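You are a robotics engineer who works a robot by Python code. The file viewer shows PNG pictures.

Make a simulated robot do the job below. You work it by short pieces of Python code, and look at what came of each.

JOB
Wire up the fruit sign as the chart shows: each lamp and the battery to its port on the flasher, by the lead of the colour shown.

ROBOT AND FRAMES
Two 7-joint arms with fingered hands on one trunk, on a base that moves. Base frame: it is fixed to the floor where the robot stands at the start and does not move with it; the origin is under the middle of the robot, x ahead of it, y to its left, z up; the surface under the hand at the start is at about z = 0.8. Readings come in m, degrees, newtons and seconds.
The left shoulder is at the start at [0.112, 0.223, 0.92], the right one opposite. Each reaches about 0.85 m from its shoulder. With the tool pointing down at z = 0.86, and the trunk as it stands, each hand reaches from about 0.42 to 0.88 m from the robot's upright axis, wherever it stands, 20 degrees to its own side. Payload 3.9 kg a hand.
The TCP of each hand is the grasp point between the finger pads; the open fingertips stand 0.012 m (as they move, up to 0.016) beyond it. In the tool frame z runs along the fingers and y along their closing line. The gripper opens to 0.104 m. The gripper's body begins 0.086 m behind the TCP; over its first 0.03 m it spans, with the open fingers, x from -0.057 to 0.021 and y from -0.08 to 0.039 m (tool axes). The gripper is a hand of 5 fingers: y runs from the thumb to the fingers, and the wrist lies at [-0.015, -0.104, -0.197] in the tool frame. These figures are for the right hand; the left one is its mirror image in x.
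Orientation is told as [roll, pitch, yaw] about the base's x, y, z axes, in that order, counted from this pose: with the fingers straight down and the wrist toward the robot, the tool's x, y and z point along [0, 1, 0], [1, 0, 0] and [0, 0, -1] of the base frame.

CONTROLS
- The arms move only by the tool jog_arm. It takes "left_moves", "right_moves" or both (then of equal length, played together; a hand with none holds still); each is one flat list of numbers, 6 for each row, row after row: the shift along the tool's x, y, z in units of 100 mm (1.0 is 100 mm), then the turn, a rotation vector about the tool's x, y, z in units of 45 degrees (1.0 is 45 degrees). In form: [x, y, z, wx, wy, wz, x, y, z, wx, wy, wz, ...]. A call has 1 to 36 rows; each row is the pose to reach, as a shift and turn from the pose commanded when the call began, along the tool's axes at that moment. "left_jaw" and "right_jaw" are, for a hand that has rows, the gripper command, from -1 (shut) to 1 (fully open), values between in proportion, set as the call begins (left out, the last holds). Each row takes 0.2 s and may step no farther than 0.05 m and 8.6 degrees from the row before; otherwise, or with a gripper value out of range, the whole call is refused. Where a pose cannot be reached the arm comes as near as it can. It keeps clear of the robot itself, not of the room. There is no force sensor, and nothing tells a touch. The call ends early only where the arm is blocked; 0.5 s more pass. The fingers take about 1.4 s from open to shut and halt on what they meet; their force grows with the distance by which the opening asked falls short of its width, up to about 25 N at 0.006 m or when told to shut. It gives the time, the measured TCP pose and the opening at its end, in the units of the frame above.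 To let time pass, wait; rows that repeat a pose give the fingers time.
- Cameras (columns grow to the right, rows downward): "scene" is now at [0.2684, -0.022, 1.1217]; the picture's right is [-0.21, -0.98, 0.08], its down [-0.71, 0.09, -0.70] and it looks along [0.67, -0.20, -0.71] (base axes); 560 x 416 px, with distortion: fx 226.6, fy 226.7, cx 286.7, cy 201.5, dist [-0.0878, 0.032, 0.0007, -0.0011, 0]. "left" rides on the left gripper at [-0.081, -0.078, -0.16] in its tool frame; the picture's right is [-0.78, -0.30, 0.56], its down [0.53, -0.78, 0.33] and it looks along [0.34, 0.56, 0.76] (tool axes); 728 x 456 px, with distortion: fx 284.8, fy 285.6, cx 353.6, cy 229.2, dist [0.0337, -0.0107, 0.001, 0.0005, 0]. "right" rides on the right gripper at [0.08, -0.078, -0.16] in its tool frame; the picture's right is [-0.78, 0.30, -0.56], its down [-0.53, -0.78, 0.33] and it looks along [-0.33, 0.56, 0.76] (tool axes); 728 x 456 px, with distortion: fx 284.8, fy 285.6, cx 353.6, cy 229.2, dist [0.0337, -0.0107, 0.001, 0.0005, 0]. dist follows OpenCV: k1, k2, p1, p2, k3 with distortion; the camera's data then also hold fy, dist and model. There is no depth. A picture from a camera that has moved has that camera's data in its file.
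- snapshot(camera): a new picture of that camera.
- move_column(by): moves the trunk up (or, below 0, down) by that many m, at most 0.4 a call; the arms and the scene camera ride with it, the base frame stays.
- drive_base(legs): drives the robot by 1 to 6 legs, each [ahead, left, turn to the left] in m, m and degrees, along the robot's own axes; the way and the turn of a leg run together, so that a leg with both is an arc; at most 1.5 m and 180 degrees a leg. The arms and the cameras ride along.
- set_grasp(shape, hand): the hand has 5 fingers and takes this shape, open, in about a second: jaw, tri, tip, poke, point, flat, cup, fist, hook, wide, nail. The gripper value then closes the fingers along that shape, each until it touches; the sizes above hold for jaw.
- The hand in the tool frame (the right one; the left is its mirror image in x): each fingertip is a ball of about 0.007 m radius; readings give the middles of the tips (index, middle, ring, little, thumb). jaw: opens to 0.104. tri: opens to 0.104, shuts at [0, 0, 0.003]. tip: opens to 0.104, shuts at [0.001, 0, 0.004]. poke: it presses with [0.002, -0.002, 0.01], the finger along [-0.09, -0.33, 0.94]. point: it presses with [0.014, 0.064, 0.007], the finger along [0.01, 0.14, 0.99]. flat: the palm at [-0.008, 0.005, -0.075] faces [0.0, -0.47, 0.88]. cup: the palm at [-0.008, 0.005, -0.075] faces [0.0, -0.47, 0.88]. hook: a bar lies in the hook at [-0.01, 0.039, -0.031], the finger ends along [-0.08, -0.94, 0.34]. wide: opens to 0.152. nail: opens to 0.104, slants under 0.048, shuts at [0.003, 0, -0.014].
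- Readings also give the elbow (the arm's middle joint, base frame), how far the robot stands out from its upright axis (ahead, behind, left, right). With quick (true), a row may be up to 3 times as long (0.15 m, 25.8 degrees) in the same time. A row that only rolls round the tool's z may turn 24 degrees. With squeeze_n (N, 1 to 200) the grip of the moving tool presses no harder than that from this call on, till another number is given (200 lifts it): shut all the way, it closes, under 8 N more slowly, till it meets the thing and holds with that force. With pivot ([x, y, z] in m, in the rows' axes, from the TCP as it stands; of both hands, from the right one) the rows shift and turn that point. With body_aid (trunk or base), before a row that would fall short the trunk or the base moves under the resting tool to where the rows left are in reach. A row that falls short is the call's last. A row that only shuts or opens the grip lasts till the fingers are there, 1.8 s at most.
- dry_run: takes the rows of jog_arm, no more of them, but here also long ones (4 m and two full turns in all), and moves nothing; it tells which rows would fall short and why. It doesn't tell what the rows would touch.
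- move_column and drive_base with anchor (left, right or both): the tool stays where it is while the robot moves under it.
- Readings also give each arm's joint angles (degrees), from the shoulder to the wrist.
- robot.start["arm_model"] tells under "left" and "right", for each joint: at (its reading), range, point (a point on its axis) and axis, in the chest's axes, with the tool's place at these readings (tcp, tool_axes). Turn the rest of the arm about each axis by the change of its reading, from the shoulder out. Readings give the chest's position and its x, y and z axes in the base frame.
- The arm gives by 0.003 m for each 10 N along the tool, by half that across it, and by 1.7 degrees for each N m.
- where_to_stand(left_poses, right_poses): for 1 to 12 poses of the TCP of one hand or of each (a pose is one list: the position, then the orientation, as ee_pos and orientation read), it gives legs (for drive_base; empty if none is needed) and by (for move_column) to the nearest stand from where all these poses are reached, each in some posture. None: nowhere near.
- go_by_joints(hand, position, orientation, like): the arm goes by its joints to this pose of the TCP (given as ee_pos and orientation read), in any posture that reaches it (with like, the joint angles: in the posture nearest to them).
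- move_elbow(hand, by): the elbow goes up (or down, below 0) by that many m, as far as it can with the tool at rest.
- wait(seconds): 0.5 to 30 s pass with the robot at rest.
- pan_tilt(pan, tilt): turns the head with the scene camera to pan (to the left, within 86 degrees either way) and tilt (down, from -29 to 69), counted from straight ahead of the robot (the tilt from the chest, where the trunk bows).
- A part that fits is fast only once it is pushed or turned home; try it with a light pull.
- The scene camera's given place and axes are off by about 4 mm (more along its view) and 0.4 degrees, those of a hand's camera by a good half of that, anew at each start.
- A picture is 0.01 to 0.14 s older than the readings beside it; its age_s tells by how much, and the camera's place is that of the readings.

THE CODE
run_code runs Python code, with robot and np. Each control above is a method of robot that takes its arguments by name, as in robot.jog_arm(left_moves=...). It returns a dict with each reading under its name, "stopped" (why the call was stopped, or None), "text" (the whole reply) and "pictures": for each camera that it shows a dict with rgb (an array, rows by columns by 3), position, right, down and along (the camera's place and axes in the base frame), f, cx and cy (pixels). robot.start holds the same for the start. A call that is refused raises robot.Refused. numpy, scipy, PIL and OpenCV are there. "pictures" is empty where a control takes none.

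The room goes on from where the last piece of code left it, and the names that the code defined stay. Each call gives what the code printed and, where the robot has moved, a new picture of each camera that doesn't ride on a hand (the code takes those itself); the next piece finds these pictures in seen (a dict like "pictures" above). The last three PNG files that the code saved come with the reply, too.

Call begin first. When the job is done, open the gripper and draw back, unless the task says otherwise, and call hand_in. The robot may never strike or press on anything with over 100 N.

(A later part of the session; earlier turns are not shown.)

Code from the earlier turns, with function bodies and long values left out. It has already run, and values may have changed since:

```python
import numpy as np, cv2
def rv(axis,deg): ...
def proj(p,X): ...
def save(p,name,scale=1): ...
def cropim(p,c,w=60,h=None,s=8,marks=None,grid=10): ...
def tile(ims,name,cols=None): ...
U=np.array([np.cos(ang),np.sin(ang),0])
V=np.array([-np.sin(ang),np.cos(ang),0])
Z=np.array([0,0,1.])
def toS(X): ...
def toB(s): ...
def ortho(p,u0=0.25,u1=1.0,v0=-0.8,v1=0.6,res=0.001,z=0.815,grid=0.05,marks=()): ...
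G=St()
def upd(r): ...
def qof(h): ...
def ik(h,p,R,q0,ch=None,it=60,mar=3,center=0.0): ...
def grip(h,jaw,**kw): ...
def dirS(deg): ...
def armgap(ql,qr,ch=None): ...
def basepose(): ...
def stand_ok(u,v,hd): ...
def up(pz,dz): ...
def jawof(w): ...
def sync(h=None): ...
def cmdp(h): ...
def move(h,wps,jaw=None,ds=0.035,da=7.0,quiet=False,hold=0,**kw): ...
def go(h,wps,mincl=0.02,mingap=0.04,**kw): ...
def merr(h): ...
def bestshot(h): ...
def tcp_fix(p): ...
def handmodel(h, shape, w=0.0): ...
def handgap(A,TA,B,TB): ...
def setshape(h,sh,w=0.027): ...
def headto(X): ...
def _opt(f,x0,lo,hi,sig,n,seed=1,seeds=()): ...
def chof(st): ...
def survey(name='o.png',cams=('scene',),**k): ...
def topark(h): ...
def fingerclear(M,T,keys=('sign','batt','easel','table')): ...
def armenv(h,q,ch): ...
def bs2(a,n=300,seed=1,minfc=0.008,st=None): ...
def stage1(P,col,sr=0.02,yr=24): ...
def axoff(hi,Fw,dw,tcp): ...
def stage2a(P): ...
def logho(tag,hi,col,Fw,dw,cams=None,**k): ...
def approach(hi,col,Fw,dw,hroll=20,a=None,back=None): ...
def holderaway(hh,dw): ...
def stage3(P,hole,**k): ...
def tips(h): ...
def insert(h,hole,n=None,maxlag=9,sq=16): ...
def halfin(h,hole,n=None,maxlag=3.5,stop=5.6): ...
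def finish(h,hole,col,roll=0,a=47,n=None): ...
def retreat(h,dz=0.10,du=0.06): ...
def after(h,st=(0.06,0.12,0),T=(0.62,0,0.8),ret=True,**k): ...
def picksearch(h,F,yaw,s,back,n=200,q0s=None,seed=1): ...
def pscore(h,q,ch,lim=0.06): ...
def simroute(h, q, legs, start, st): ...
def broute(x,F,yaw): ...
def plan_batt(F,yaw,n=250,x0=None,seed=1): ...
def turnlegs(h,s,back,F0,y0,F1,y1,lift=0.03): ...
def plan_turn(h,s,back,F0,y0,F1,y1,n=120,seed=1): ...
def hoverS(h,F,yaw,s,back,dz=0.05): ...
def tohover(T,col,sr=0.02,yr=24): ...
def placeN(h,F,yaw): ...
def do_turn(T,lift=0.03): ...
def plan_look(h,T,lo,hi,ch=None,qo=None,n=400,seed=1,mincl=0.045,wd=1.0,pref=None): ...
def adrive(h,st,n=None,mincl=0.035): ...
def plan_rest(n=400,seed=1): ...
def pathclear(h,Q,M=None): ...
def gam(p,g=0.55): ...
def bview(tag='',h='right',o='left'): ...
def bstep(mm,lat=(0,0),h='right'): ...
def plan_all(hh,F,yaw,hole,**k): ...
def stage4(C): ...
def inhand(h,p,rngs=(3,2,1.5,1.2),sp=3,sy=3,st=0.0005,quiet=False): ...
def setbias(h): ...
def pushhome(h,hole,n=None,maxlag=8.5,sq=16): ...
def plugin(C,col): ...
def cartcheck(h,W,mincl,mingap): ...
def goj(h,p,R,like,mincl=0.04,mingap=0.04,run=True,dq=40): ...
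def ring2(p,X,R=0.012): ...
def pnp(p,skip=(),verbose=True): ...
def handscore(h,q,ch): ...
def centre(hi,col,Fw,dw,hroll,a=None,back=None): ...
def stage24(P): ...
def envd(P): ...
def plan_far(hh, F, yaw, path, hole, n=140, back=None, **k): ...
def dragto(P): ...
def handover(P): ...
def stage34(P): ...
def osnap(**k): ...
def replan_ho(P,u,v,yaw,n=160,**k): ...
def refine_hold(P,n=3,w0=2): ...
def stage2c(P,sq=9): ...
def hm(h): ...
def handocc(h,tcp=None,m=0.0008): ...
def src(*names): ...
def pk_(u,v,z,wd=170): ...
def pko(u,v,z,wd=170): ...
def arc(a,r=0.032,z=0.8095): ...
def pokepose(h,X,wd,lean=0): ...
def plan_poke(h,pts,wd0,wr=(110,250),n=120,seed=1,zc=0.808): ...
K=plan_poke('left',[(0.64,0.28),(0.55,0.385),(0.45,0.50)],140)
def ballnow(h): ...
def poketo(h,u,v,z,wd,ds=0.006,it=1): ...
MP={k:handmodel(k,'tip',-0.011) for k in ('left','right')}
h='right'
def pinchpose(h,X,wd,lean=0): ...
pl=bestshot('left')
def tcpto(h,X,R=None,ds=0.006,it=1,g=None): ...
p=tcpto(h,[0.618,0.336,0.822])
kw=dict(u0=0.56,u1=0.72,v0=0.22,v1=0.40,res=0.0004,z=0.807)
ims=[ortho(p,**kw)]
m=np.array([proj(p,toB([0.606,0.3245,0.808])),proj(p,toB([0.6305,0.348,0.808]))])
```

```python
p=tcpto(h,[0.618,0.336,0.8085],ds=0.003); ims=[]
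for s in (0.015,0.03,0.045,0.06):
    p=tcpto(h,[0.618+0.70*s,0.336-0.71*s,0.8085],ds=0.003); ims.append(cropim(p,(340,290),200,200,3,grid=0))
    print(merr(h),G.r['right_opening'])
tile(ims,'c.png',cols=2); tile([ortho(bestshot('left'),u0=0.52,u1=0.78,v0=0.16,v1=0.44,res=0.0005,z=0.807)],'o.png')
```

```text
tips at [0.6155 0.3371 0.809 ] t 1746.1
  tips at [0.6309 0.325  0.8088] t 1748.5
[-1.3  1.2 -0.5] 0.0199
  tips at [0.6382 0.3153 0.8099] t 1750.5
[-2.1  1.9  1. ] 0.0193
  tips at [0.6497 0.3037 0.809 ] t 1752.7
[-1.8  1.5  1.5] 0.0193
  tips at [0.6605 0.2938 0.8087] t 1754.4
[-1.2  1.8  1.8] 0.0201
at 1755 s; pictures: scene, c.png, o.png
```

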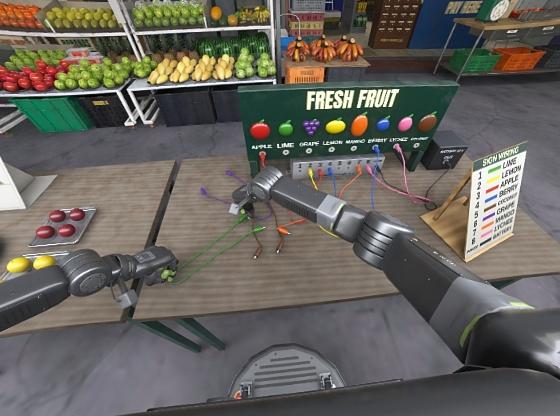

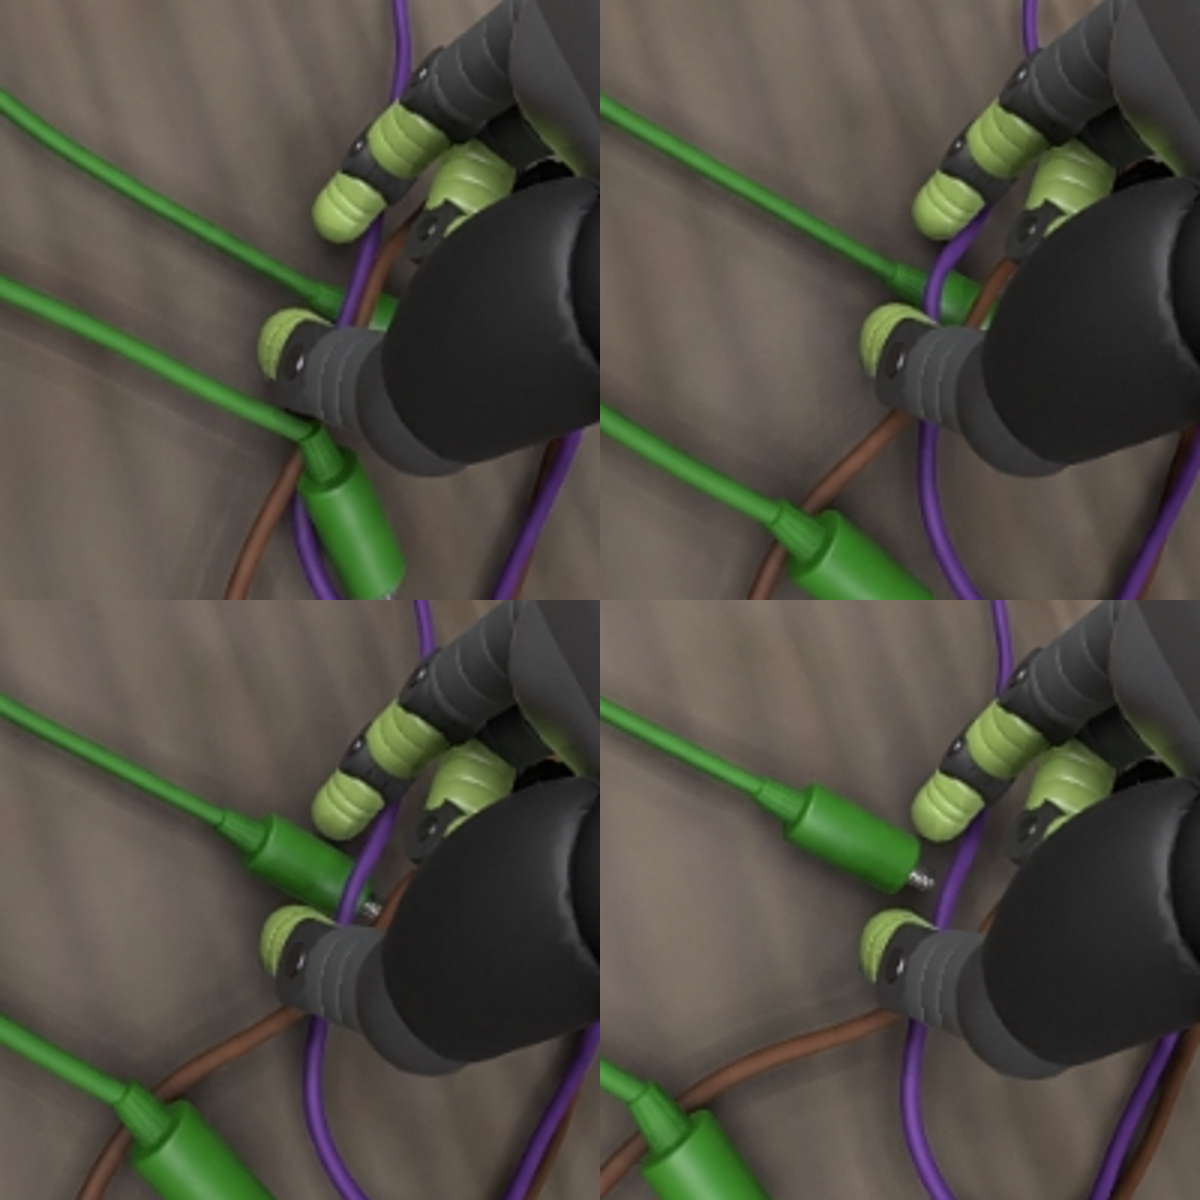

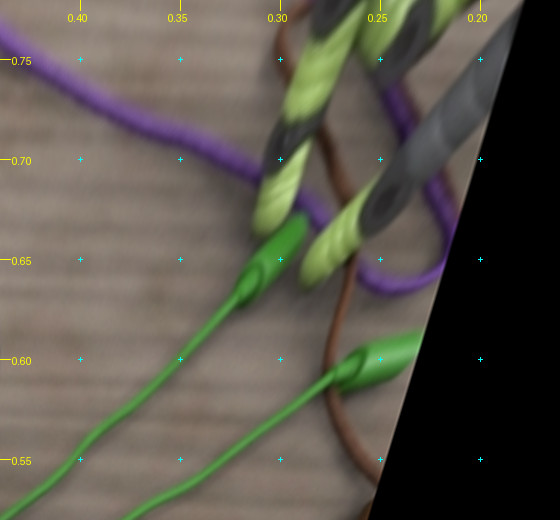

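```python
pc,Rc=cmdp('right'); move('right',[(pc+dirS(135)*0.006,Rc),(pc+dirS(135)*0.008+Z*0.03,Rc)],ds=0.005,quiet=True); go('right',(cmdp('right')[0]+Z*0.08-U*0.02-V*0.03,Rc),quiet=True)
pc,Rc=cmdp('left'); move('left',[(pc+dirS(-42)*0.015+Z*0.002,Rc),(pc+dirS(-42)*0.022+Z*0.03,Rc)],ds=0.005,quiet=True); go('left',up(cmdp('left'),0.08),quiet=True)
pr=bestshot('right'); pl=bestshot('left')
topark('right'); topark('left'); headto(toB([0.64,0.25,0.8]))
survey(u0=0.38,u1=0.95,v0=-0.15,v1=0.62,res=0.0006)
kw=dict(u0=0.46,u1=0.86,v0=0.08,v1=0.50,res=0.0006,z=0.803); tile([ortho(pr,**kw),ortho(pl,**kw)],'c.png')
```

```text
reach right [ 54.  76. -20. 130.  74. -79.  92.] ((0.1208, 'sign'), 0.224, 14) elbow off 0.031
    at [ 0.52  -0.067  1.2  ] [ 55.  74. -19. 131.  73. -80.  93.] t 1772.0
  reach left [ 72.  82. -41. 130.  76. -72.  94.] ((0.137, 'table'), 0.469, 13) elbow off 0.007
    at [0.515 0.474 1.2  ] [ 71.  83. -40. 131.  76. -71.  95.] t 1775.8
at 1777 s; pictures: scene, o.png, c.png
```

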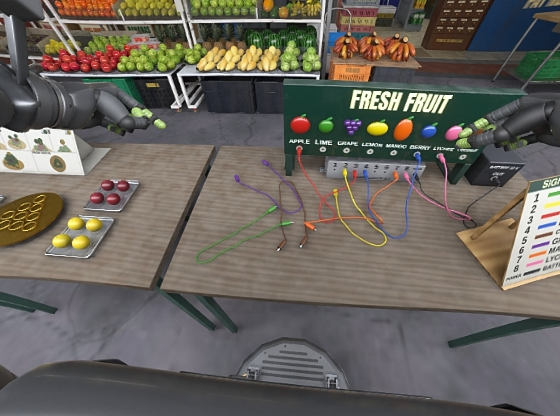

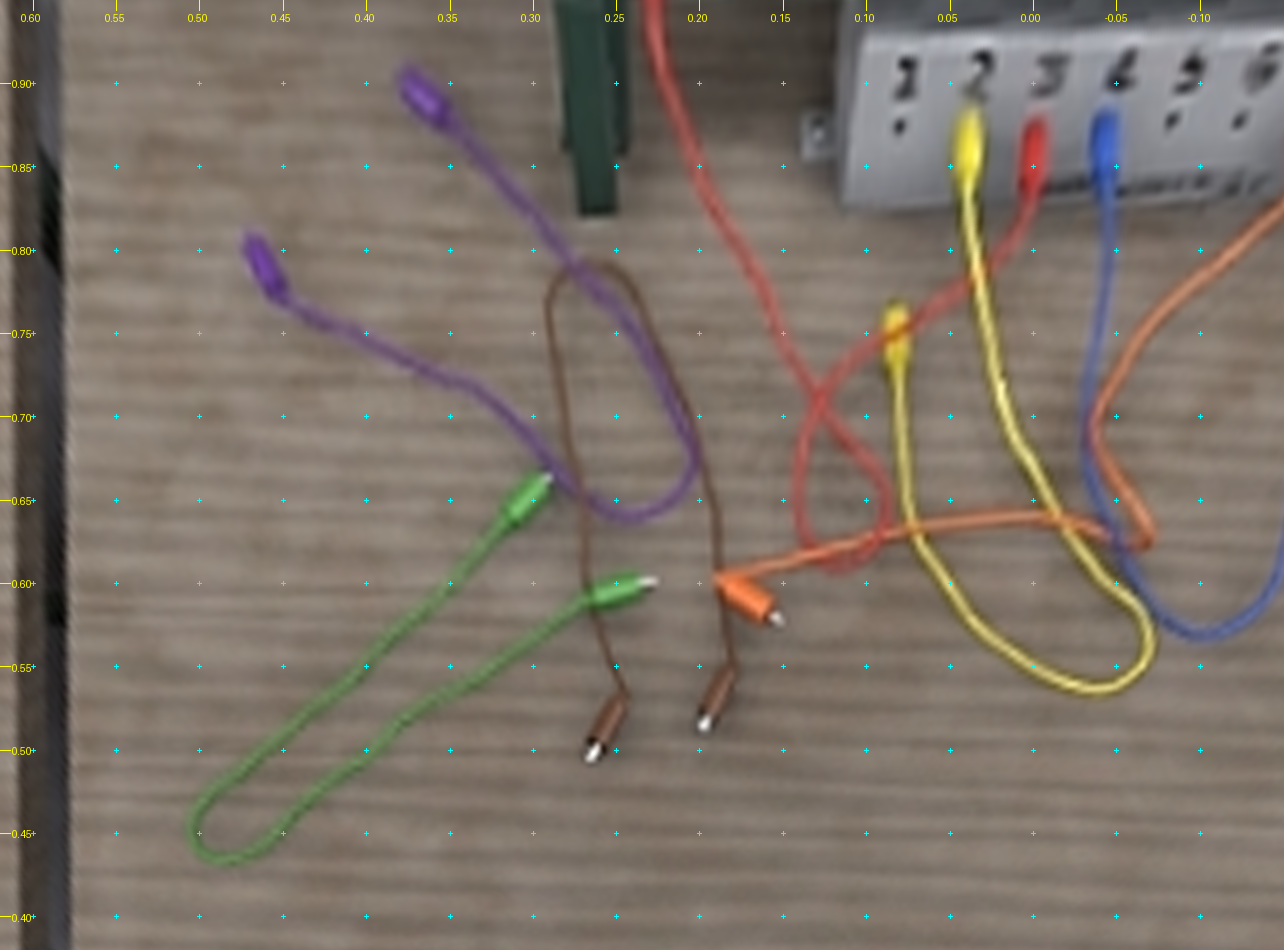

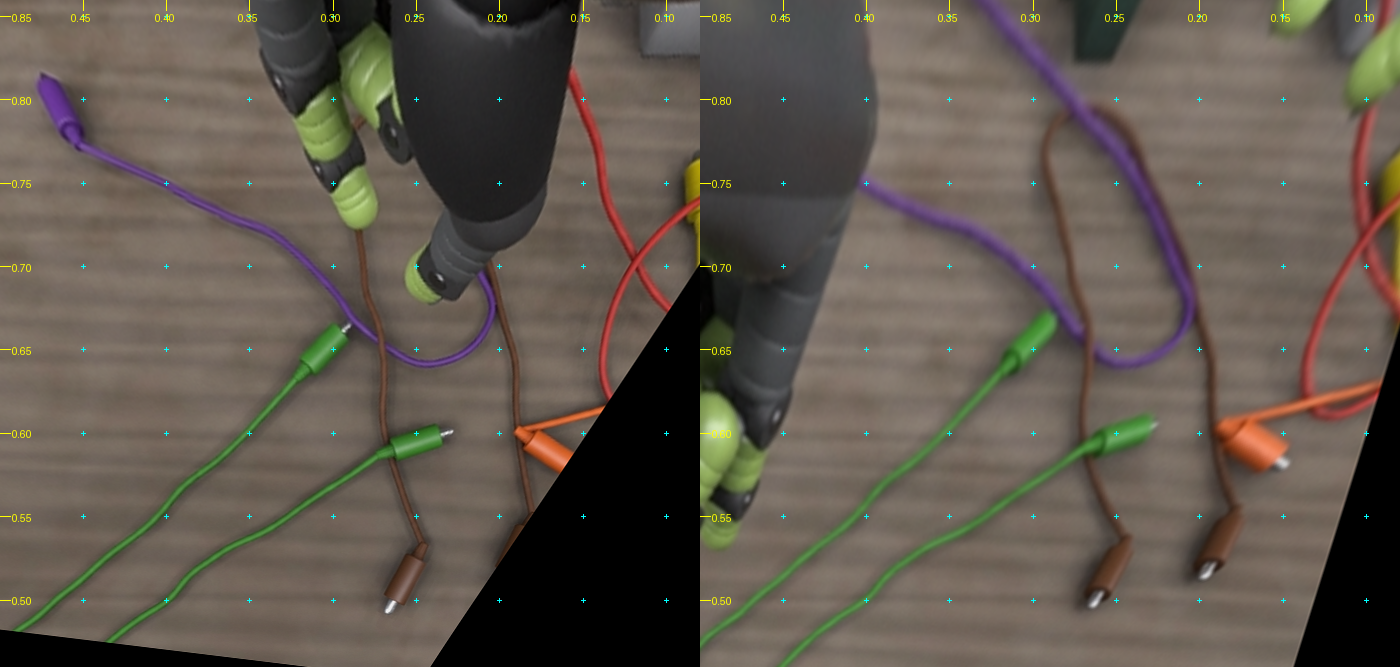

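```python
def plan_route(h,W,n=120,seed=1,x0=None,qo=None,pen=0.1):
    near=basepose()
    def f(x):
        if not stand_ok(*x[:3]): return None
        ch=chof(x[:3]); q,e=ik(h,*W[0],np.array([55,x[3],x[4],90,x[5],-80,x[6]]),ch,it=40,center=0.0,mar=6)
        if e>1e-3: return -2-e,None
        sc,QQ=simroute(h,q,[('go',w) for w in W[1:]],W[0],x[:3])
        return min(sc,pscore(h,q,ch),0.9)-pen*np.hypot(x[0]-near[0],x[1]-near[1])-0.001*abs(x[2]-near[2]),(q,QQ)
    sc,x,r=_opt(f,x0 or list(near)+[30,-70,25,60],[-0.12,-0.35,-50,0,-120,-100,-120],[0.26,0.45,50,100,30,150,150],[0.02,0.04,6,10,15,20,20],n,seed=seed)
    print(h,'score',round(sc,2),'stand',x[:3].round(2),r[0].round(0))
    for a in r[1]: print('   ',a[0].round(0),*a[1:])
    return dict(h=h,st=tuple(float(v) for v in x[:3]),q=r[0],W=W,sc=sc)
K=plan_route('left',[pinchpose('left',toB([0.567,0.303,z]),205) for z in (0.86,0.8075)]+[pinchpose('left',toB([0.505,0.385,0.82]),205)])
```

```text
left score 0.9 stand [0.1  0.2  0.12] [ 61.  28. -80. 108.  25. -99.  97.]
    [ 57.  27. -83. 102.  20. -93.  99.] 1.46 (0.227, 'palm-sign') [0.37 0.56 1.03]
    [ 54.  45. -83. 121.  19. -93. 101.] 1.41 (0.311, 'palm-sign') [0.31 0.64 1.05]
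at 1777 s; pictures: none, as the robot has not moved
```

```python
h='left'; setshape(h,'tip',0.018)
goj(h,*up(K['W'][0],0.05),K['q']); go(h,up(K['W'][0],-0.025))
p=bestshot(h); tile([ortho(p,u0=0.48,u1=0.68,v0=0.2,v1=0.42,res=0.0003,z=0.804)],'o.png')
```

```text
reach left [  66.   29.  -79.  109.   32. -102.   96.] ((0.1025, 'table'), 0.227, 11) elbow off 0.008
    at [0.566 0.305 0.914] [  67.   30.  -80.  110.   33. -102.   98.] t 1783.6
left at [0.5651 0.3031 0.8363] err [-1.9 -1.  -2.2] 0.2 q [ 60.  28. -85. 104.  25. -94. 100.] open 0.0165 t 1785.0
at 1785 s; pictures: scene, o.png
```

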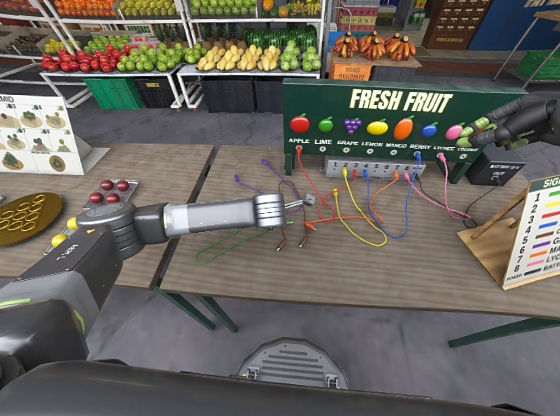

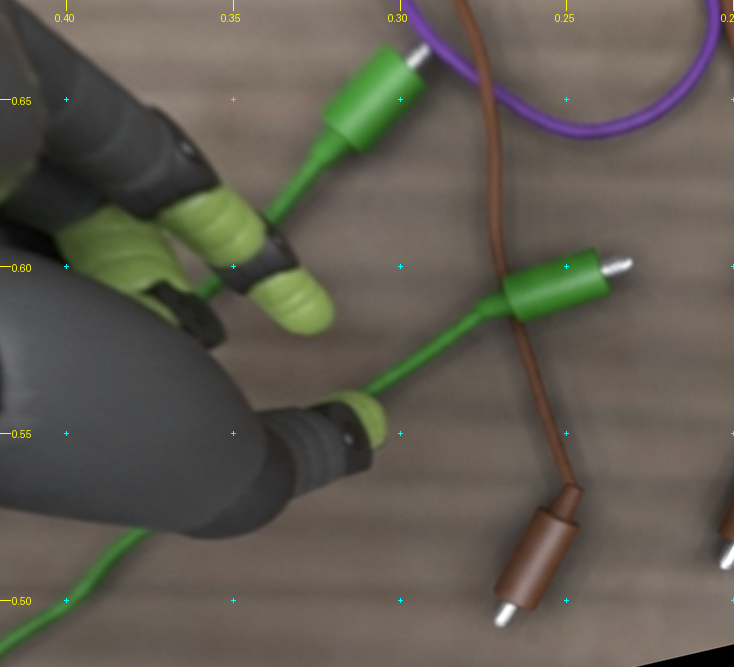

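```python
p=tcpto(h,[0.570,0.295,0.818]); p=tcpto(h,[0.570,0.295,0.8078],ds=0.003); ims=[cropim(p,(365,280),160,160,3,grid=0)]
grip(h,-1,squeeze_n=8); upd(robot.wait(seconds=0.5)); print(G.r['left_opening'],tips(h)); ims.append(cropim(bestshot(h),(365,280),160,160,3,grid=0))
move(h,up(cmdp(h),0.018),ds=0.005,quiet=True); print(G.r['left_opening']); ims.append(cropim(bestshot(h),(365,280),160,160,3,grid=0))
tile(ims,'c.png')
```

```text
tips at [0.5715 0.2943 0.8184] t 1786.5
  tips at [0.5698 0.2957 0.8091] t 1788.3
0.0 idx [-2.4  5.2  5.2] mid [  9.6  -3.1 -55. ] th [-1.3 -8.4  3. ] t 1790.2
0.0
at 1792 s; pictures: scene, c.png
```

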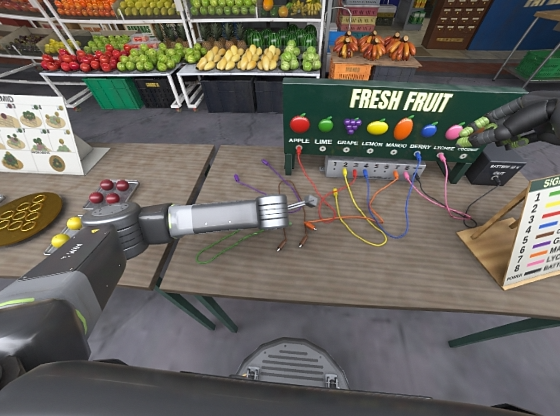

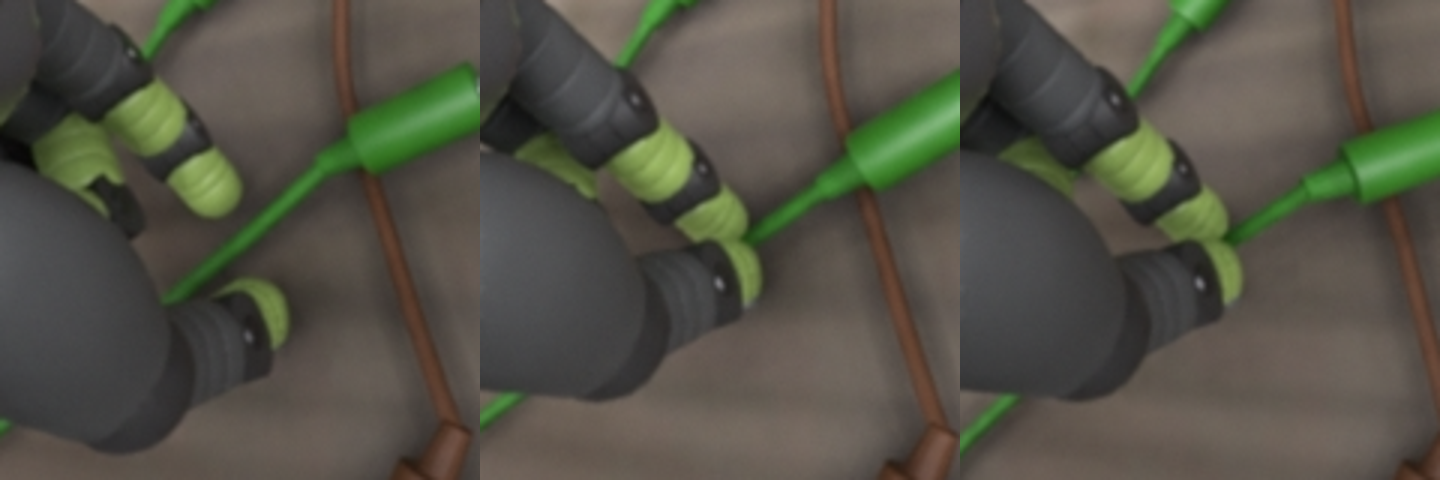

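```python
ims=[]
for s in (0.045,0.09):
    p=tcpto(h,[0.570-0.66*s,0.295+0.75*s,0.824],ds=0.006); ims.append(cropim(p,(400,260),240,240,2,grid=0))
p=tcpto(h,[0.570-0.66*s,0.295+0.75*s,0.810],ds=0.004); grip(h,jawof(0.016)); move(h,up(cmdp(h),0.05),ds=0.01,quiet=True)
tile(ims,'c.png'); survey(u0=0.36,u1=0.85,v0=0.1,v1=0.62,res=0.0007)
tile([ortho(bestshot(h),u0=0.42,u1=0.72,v0=0.15,v1=0.48,res=0.0005,z=0.804)],'s.png')
```

```text
tips at [0.5416 0.3295 0.8231] t 1794.6
  tips at [0.5106 0.3621 0.8246] t 1797.0
  tips at [0.5108 0.3623 0.8102] t 1798.8
at 1803 s; pictures: scene, c.png, o.png, s.png
```

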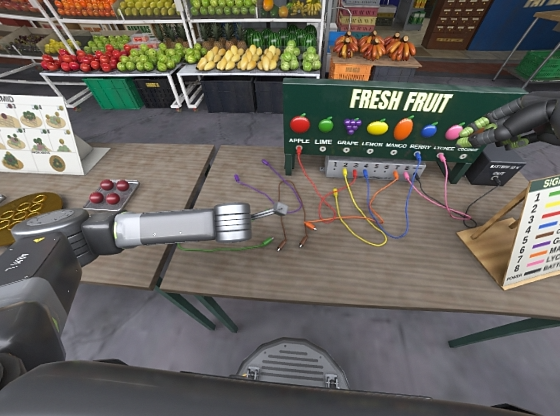

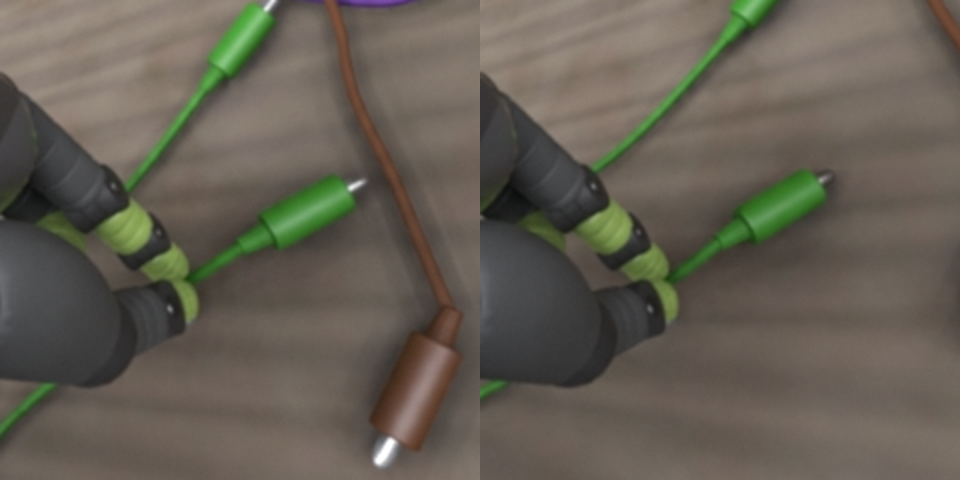

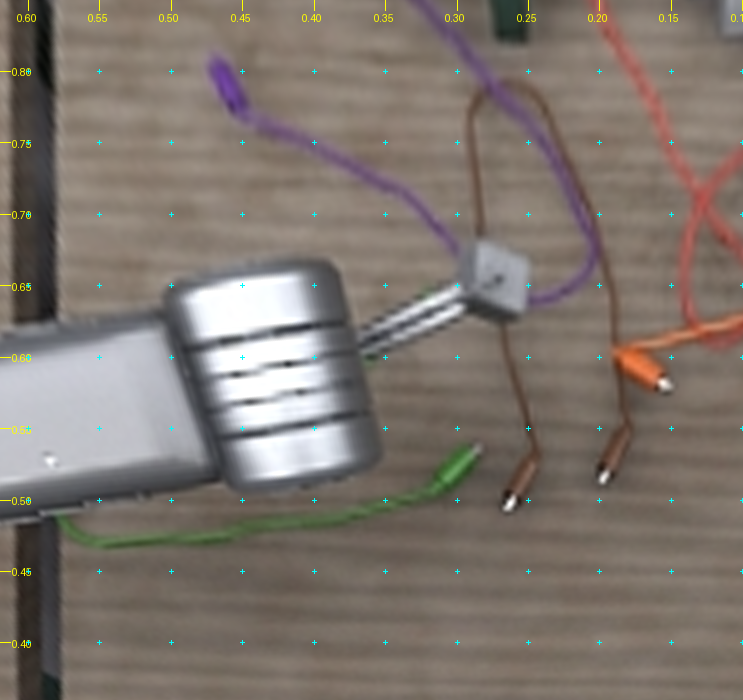

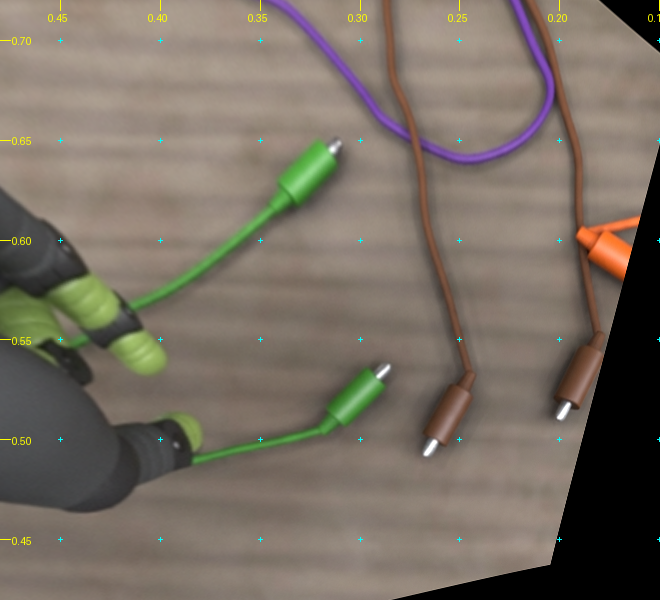

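```python
go('left',up(cmdp('left'),0.08),quiet=True); topark('left'); survey(u0=0.36,u1=0.95,v0=-0.2,v1=0.66,res=0.0007)
```

```text
reach left [ 77.  83. -46. 131.  76. -71.  95.] ((0.1657, 'table'), 0.302, 12) elbow off 0.012
    at [0.515 0.473 1.198] [ 76.  84. -45. 131.  76. -70.  95.] t 1807.8
at 1808 s; pictures: scene, o.png
```

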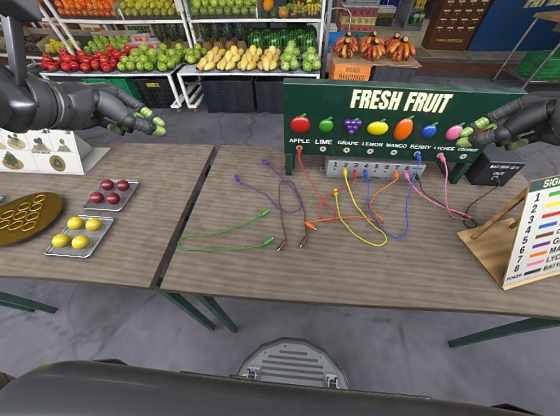

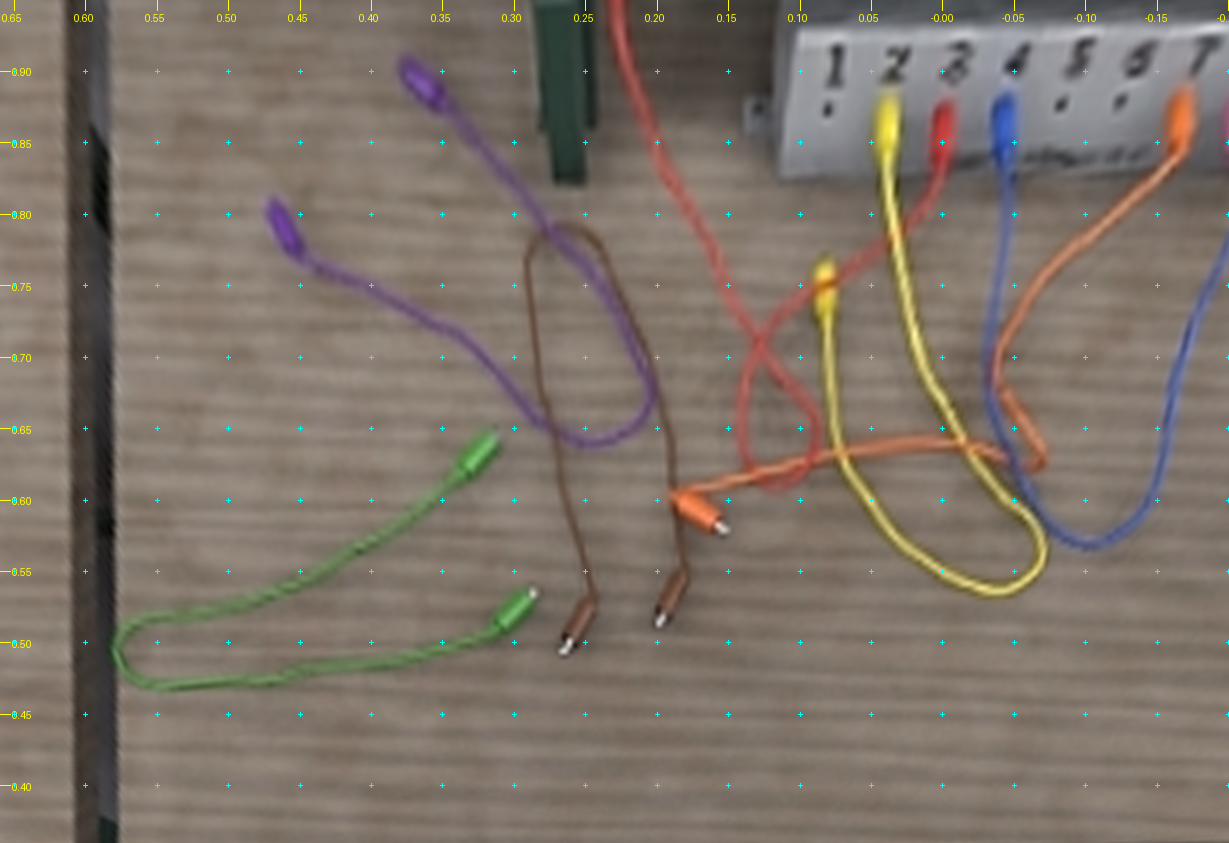

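```python
def bestq(h,T,ch,seeds=([60,30,-70,80,50,-50,15],[50,20,-60,70,20,-70,60],[60,40,-50,70,70,-60,-20],[70,20,-80,60,30,-60,30],[60,25,-85,100,25,-90,100])):
    best=(-9,None)
    for like in seeds:
        q,e=ik(h,*T,np.array(like,float),ch,it=40,mar=6)
        s=pscore(h,q,ch) if e<1e-3 else -1-e
        if s>best[0]: best=(s,q)
    return best
MT=handmodel('left','tip',0.004)
for st in [(0.10,0.20,0),(0.08,0.10,0),(0.05,0.10,-10),(0.05,0.0,0),(0.08,0.15,-15)]:
    ch=chof(st)
    for wl,wr in ((105,-150),(120,-150),(120,-130)):
        TL=pinchpose('left',toB([0.617,0.068,0.8085]),wl); TR=[pokepose('right',toB([u,v,0.8075]),wr) for u,v in ((0.552,-0.035),(0.42,-0.10))]
        sl,ql=bestq('left',TL,ch); sr,qr=bestq('right',TR[0],ch); s2,QQ=simroute('right',qr,[('go',TR[1])],TR[0],st)
        print(st,wl,wr,round(sl,2),ql.round(0),round(sr,2),round(s2,2),qr.round(0),handgap(MT,TL,MP['right'],TR[0])[0],armgap(ql,qr,ch))
```

```text
(0.1, 0.2, 0) 105 -150 1.56 [ 66.   0. -81.  55.  80. -47. -27.] 2.45 1.25 [ 34.  57. -52. 107.  49. -48.  15.] 48.9 0.053
(0.1, 0.2, 0) 120 -150 1.69 [ 64.   2. -81.  63.  61. -47.   0.] 2.45 1.25 [ 34.  57. -52. 107.  49. -48.  15.] 53.8 0.054
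(0.1, 0.2, 0) 120 -130 1.69 [ 64.   2. -81.  63.  61. -47.   0.] 2.07 1.68 [ 36.  56. -51. 100.  72. -48. -20.] 53.7 0.053
(0.08, 0.1, 0) 105 -150 2.15 [ 63.  13. -74.  63.  81. -52. -36.] 2.1 1.03 [ 40.  42. -57. 105.  38. -58.  25.] 48.9 0.053
(0.08, 0.1, 0) 120 -150 2.5 [ 62.  16. -76.  71.  66. -48. -10.] 2.1 1.03 [ 40.  42. -57. 105.  38. -58.  25.] 53.8 0.054
(0.08, 0.1, 0) 120 -130 2.5 [ 62.  16. -76.  71.  66. -48. -10.] 1.72 1.39 [ 42.  42. -57.  99.  58. -53.  -6.] 53.7 0.053
(0.05, 0.1, -10) 105 -150 2.33 [ 56.  22. -58.  67.  73. -58. -36.] 2.43 1.81 [ 49.  27. -62.  89.  43. -57.  14.] 48.9 0.053
(0.05, 0.1, -10) 120 -150 2.5 [ 61.  27. -73.  74.  67. -47.  -7.] 2.43 1.81 [ 49.  27. -62.  89.  43. -57.  14.] 53.8 0.054
(0.05, 0.1, -10) 120 -130 2.5 [ 61.  27. -73.  74.  67. -47.  -7.] 2.05 2.13 [ 51.  26. -60.  82.  63. -56. -18.] 53.7 0.053
(0.05, 0.0, 0) 105 -150 1.96 [ 63.  21. -69.  59.  90. -56. -51.] 1.78 1.37 [ 46.  25. -62.  94.  31. -62.  30.] 48.9 0.053
(0.05, 0.0, 0) 120 -150 2.42 [ 55.  22. -58.  68.  69. -56. -29.] 1.78 1.37 [ 46.  25. -62.  94.  31. -62.  30.] 53.8 0.054
(0.05, 0.0, 0) 120 -130 2.42 [ 55.  22. -58.  68.  69. -56. -29.] 1.48 1.66 [ 49.  27. -62.  89.  50. -56.   2.] 53.7 0.053
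(0.08, 0.15, -15) 105 -150 2.5 [ 61.  28. -74.  77.  74. -48. -19.] 2.6 1.83 [ 48.  29. -61.  91.  47. -56.   7.] 48.9 0.053
(0.08, 0.15, -15) 120 -150 2.5 [ 58.  29. -72.  83.  56. -49.   7.] 2.6 1.83 [ 48.  29. -61.  91.  47. -56.   7.] 53.8 0.054
(0.08, 0.15, -15) 120 -130 2.5 [ 58.  29. -72.  83.  56. -49.   7.] 2.15 2.2 [ 50.  28. -60.  84.  67. -57. -24.] 53.7 0.053
at 1808 s; pictures: none, as the robot has not moved
```

```python
setshape('left','tip',0.021)
upd(robot.set_grasp(shape='poke',hand='right')); sync(); grip('right',-1)
goj('left',*pinchpose('left',toB([0.60,0.09,0.93]),112),[68,8,-78,70,75,-55,-15])
go('left',pinchpose('left',toB([0.617,0.068,0.84]),112))
goj('right',*pokepose('right',toB([0.53,-0.06,0.93]),-135),[42,60,-50,108,70,-58,-10],mingap=0.03)
go('right',pokepose('right',toB([0.555,-0.035,0.835]),-135),mingap=0.03)
kw=dict(u0=0.50,u1=0.78,v0=-0.12,v1=0.20,res=0.0005,z=0.805); tile([ortho(bestshot('left'),**kw),ortho(bestshot('right'),**kw)],'o.png')
```

```text
reach left [ 75.   9. -80.  74.  76. -56.  -5.] ((0.1225, 'table'), 0.171, 13) elbow off 0.01
    at [0.605 0.09  0.934] [ 75.  10. -80.  76.  76. -56.  -4.] t 1815.7
left at [0.6183 0.0701 0.8441] err [0.2 2.2 0.6] 0.6 q [ 68.   3. -82.  61.  75. -48. -14.] open 0.019 t 1817.0
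  reach right [ 39.  64. -41. 112.  76. -61.  -8.] ((0.1218, 'table'), 0.1, 14) elbow off 0.012
    at [ 0.533 -0.063  0.933] [ 38.  65. -40. 113.  76. -61.  -8.] t 1820.9
right at [ 0.5571 -0.0384  0.8404] err [ 0.5 -1.6  2.6] 0.2 q [ 34.  55. -45. 103.  67. -54. -12.] open 0.0003 t 1822.3
at 1822 s; pictures: scene, o.png
```

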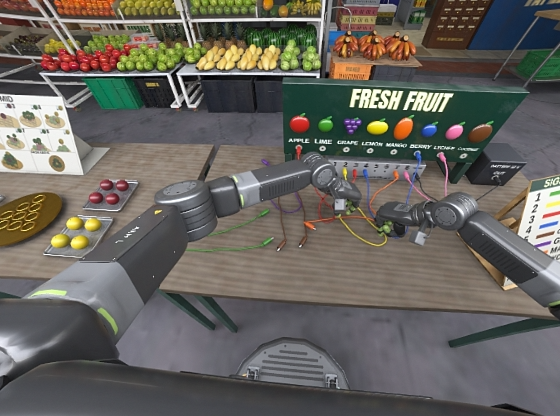

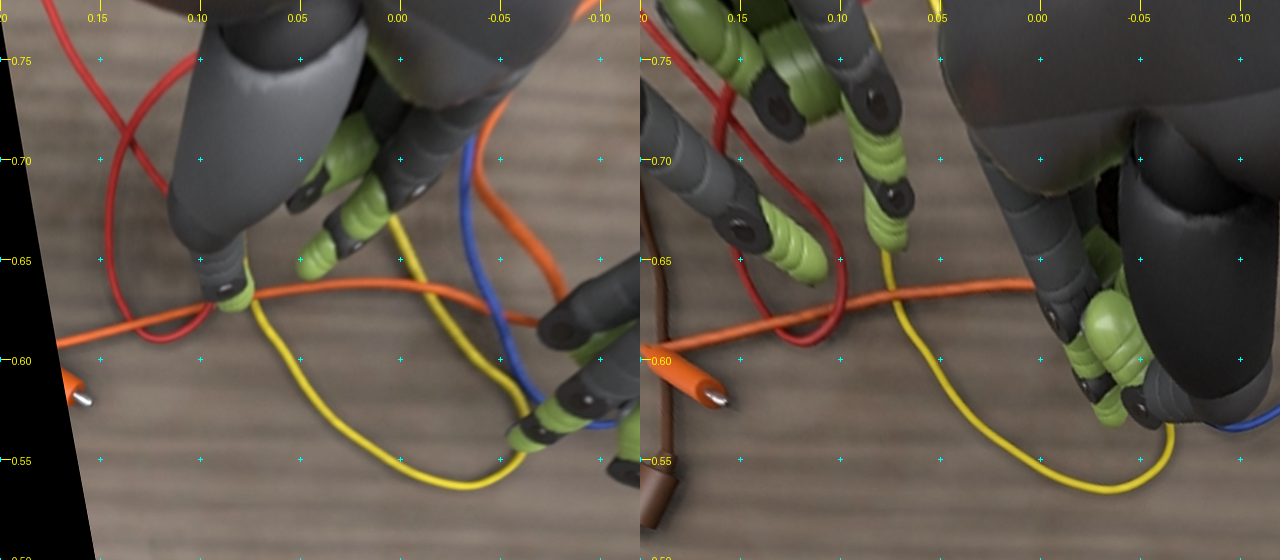

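```python
tcpto('left',[0.616,0.066,0.82]); tcpto('left',[0.616,0.066,0.8085],ds=0.003)
poketo('right',0.553,-0.033,0.818,0); poketo('right',0.553,-0.033,0.8075,0,ds=0.003)
ims=[]; kw=dict(u0=0.46,u1=0.78,v0=-0.12,v1=0.18,res=0.0007,z=0.805)
for u,v in ((0.525,-0.045),(0.505,-0.055),(0.49,-0.062)):
    p=poketo('right',u,v,0.8075,0,ds=0.004); ims+=[ortho(p,**kw),ortho(bestshot('left'),**kw)]
tile(ims[0::2]+ims[1::2],'o.png',cols=3)
```

```text
tips at [0.6169 0.0645 0.8206] t 1823.9
  tips at [0.6167 0.0645 0.8089] t 1825.7
  ball [ 0.5536 -0.0324  0.8171] t 1827.2
  ball [ 0.5522 -0.0349  0.8076] t 1828.8
  ball [ 0.5273 -0.0441  0.8084] t 1831.2
  ball [ 0.5093 -0.0514  0.8061] t 1833.5
  ball [ 0.4825 -0.0693  0.8073] t 1835.7
at 1836 s; pictures: scene, o.png
```

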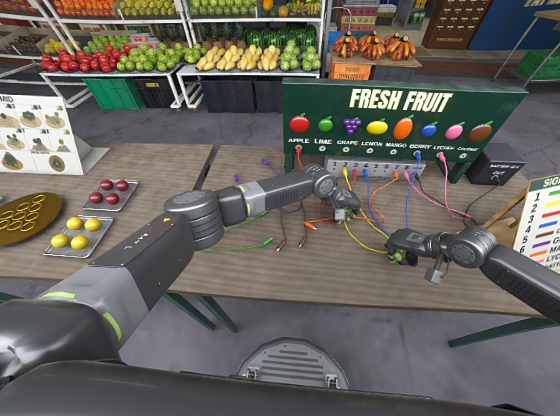

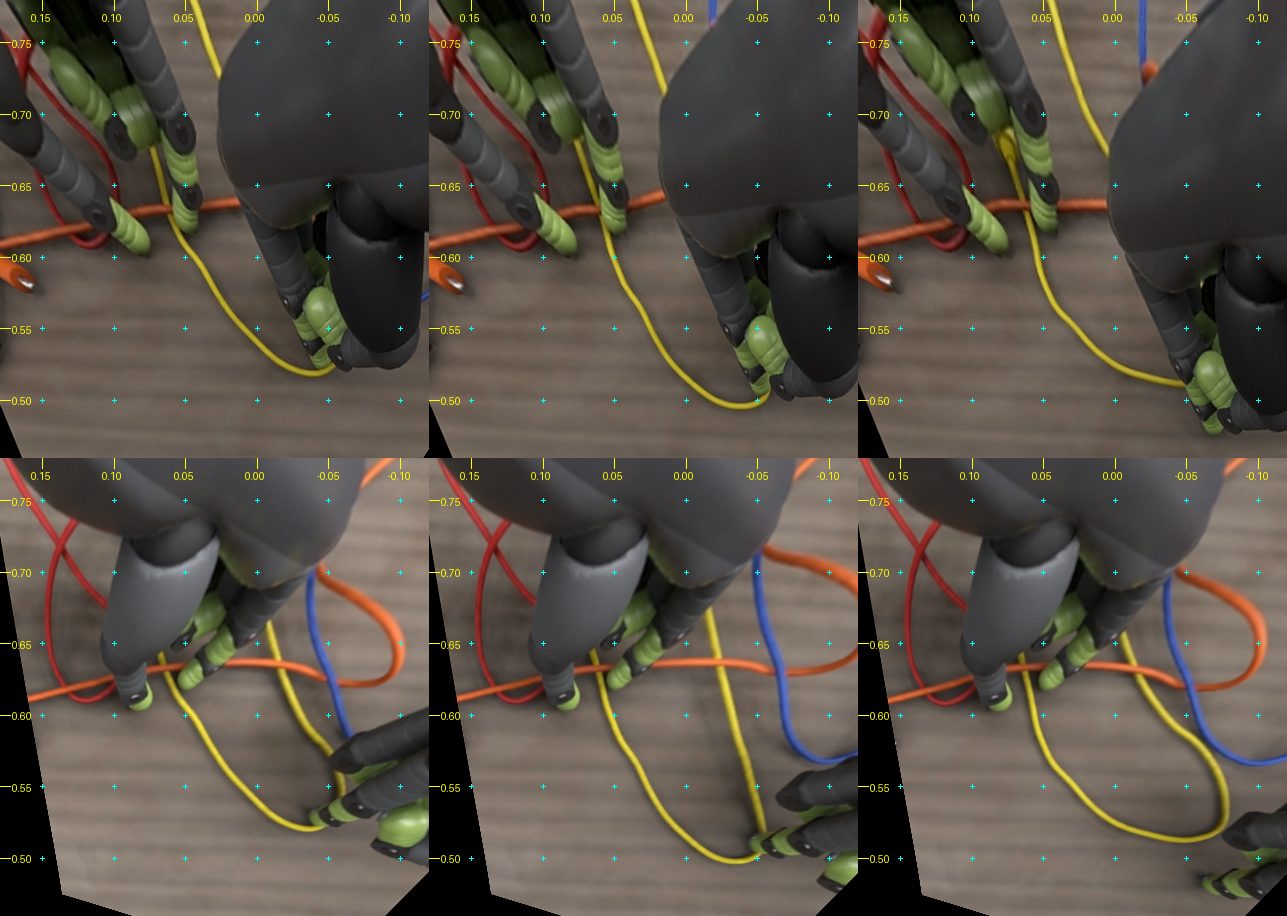

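```python
h='right'; move(h,up(cmdp(h),0.025),ds=0.008,quiet=True)
for wd,lean in ((-135,0),(-135,15),(-115,10),(-150,15),(-100,10)):
    T=pokepose(h,toB([0.558,0.013,0.8075]),wd,lean); q,e=ik(h,*T,qof(h),mar=6)
    print(wd,lean,handgap(MT,cmdp('left'),MP['right'],T)[0],armgap(qof('left'),q),round(e,4),q.round(0))
```

```text
-135 0 8.7 0.008 0.0 [ 33.  46. -47. 100.  58. -55.  -8.]
-135 15 22.7 0.009 0.0 [ 24.  51. -45. 102.  65. -33. -16.]
-115 10 11.0 0.008 0.0002 [ 34.  48. -47.  91.  89. -49. -48.]
-150 15 25.4 0.009 0.0 [ 18.  48. -40. 108.  34. -38.  16.]
-100 10 2.0 0.007 0.0 [ 39.  44. -48.  82.  98. -61. -67.]
at 1837 s; pictures: scene
```

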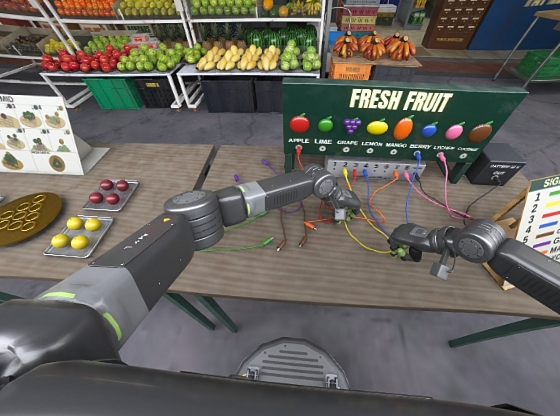

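```python
go(h,pokepose(h,toB([0.553,0.008,0.83]),-145,15),mingap=0.0)
poketo(h,0.553,0.008,0.817,0); poketo(h,0.553,0.008,0.8075,0,ds=0.003)
ims=[]; kw=dict(u0=0.42,u1=0.74,v0=-0.12,v1=0.18,res=0.0007,z=0.805)
for u,v in ((0.52,0.014),(0.495,0.018),(0.475,0.018)):
    p=poketo('right',u,v,0.8075,0,ds=0.004); ims+=[ortho(p,**kw),ortho(bestshot('left'),**kw)]
tile(ims[0::2]+ims[1::2],'o.png',cols=3)
```

```text
right at [0.5516 0.0043 0.832 ] err [-2.1 -1.2 -0.7] 0.2 q [ 19.  52. -39. 110.  45. -38.   8.] open 0.0003 t 1838.8
  ball [0.5539 0.0088 0.817 ] t 1840.1
  ball [0.5525 0.0083 0.8065] t 1841.9
  ball [0.5205 0.0124 0.8097] t 1844.5
  ball [0.4964 0.0199 0.8096] t 1846.8
  ball [0.4728 0.0161 0.8079] t 1849.1
at 1849 s; pictures: scene, o.png
```

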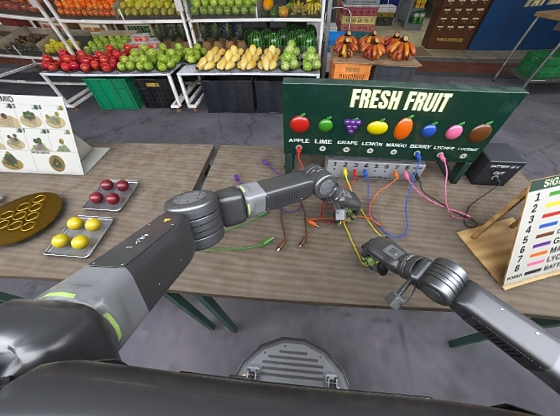

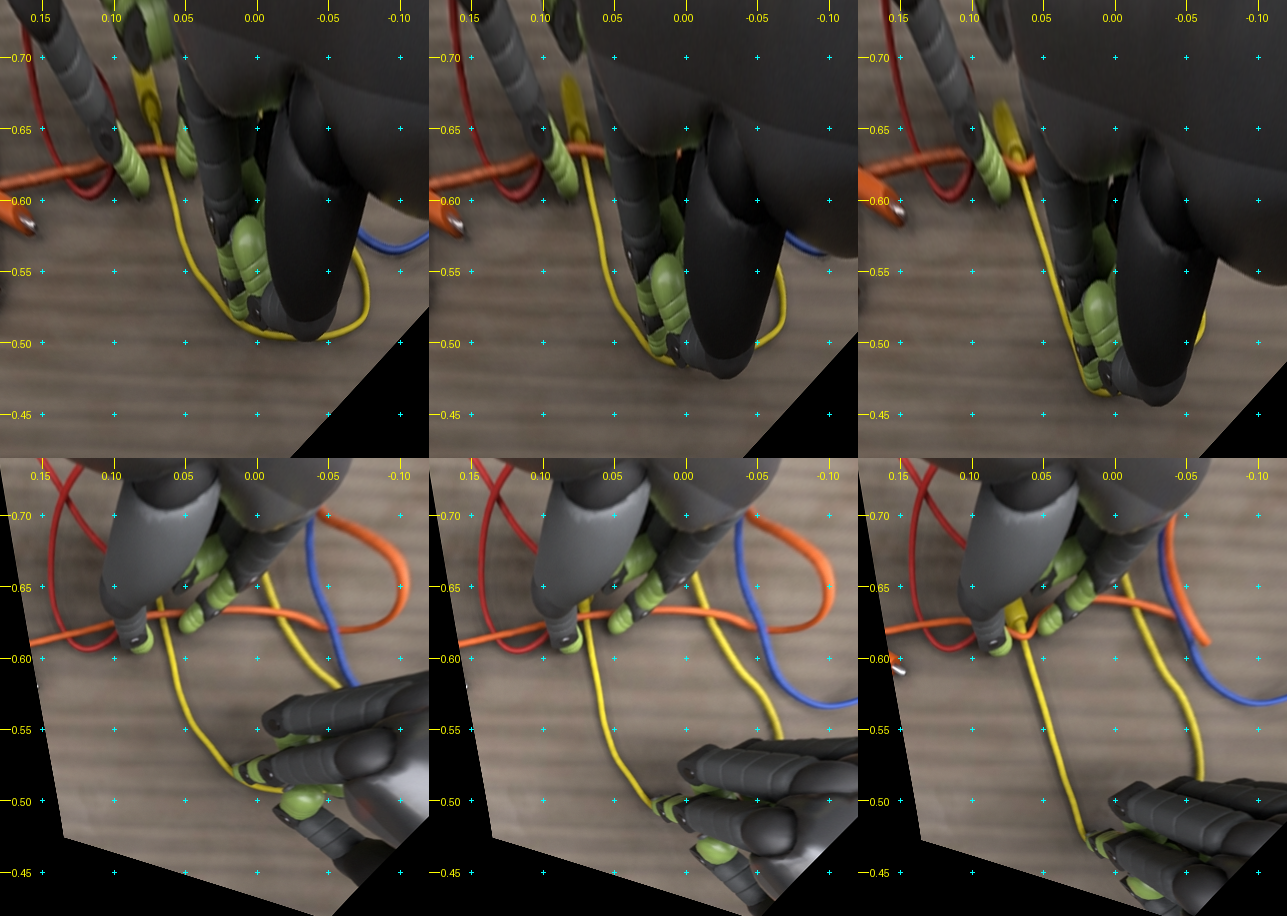

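```python
ims=[]
for u,v in ((0.463,0.014),(0.453,0.012)):
    p=poketo('right',u,v,0.8075,0,ds=0.003); pl=bestshot('left'); ims+=[cropim(pl,(375,275),140,140,4,grid=0)]; print(merr('right'),G.r['left_opening'])
tile(ims,'c.png'); tile([ortho(p,**kw),ortho(pl,**kw)],'o.png')
```

```text
ball [0.4654 0.0138 0.8075] t 1852.4
[ 0.1 -1.2  1.7] 0.0194
  ball [0.4471 0.0093 0.8082] t 1854.3
[-2.  -1.8  2.9] 0.0197
at 1854 s; pictures: scene, c.png, o.png
```

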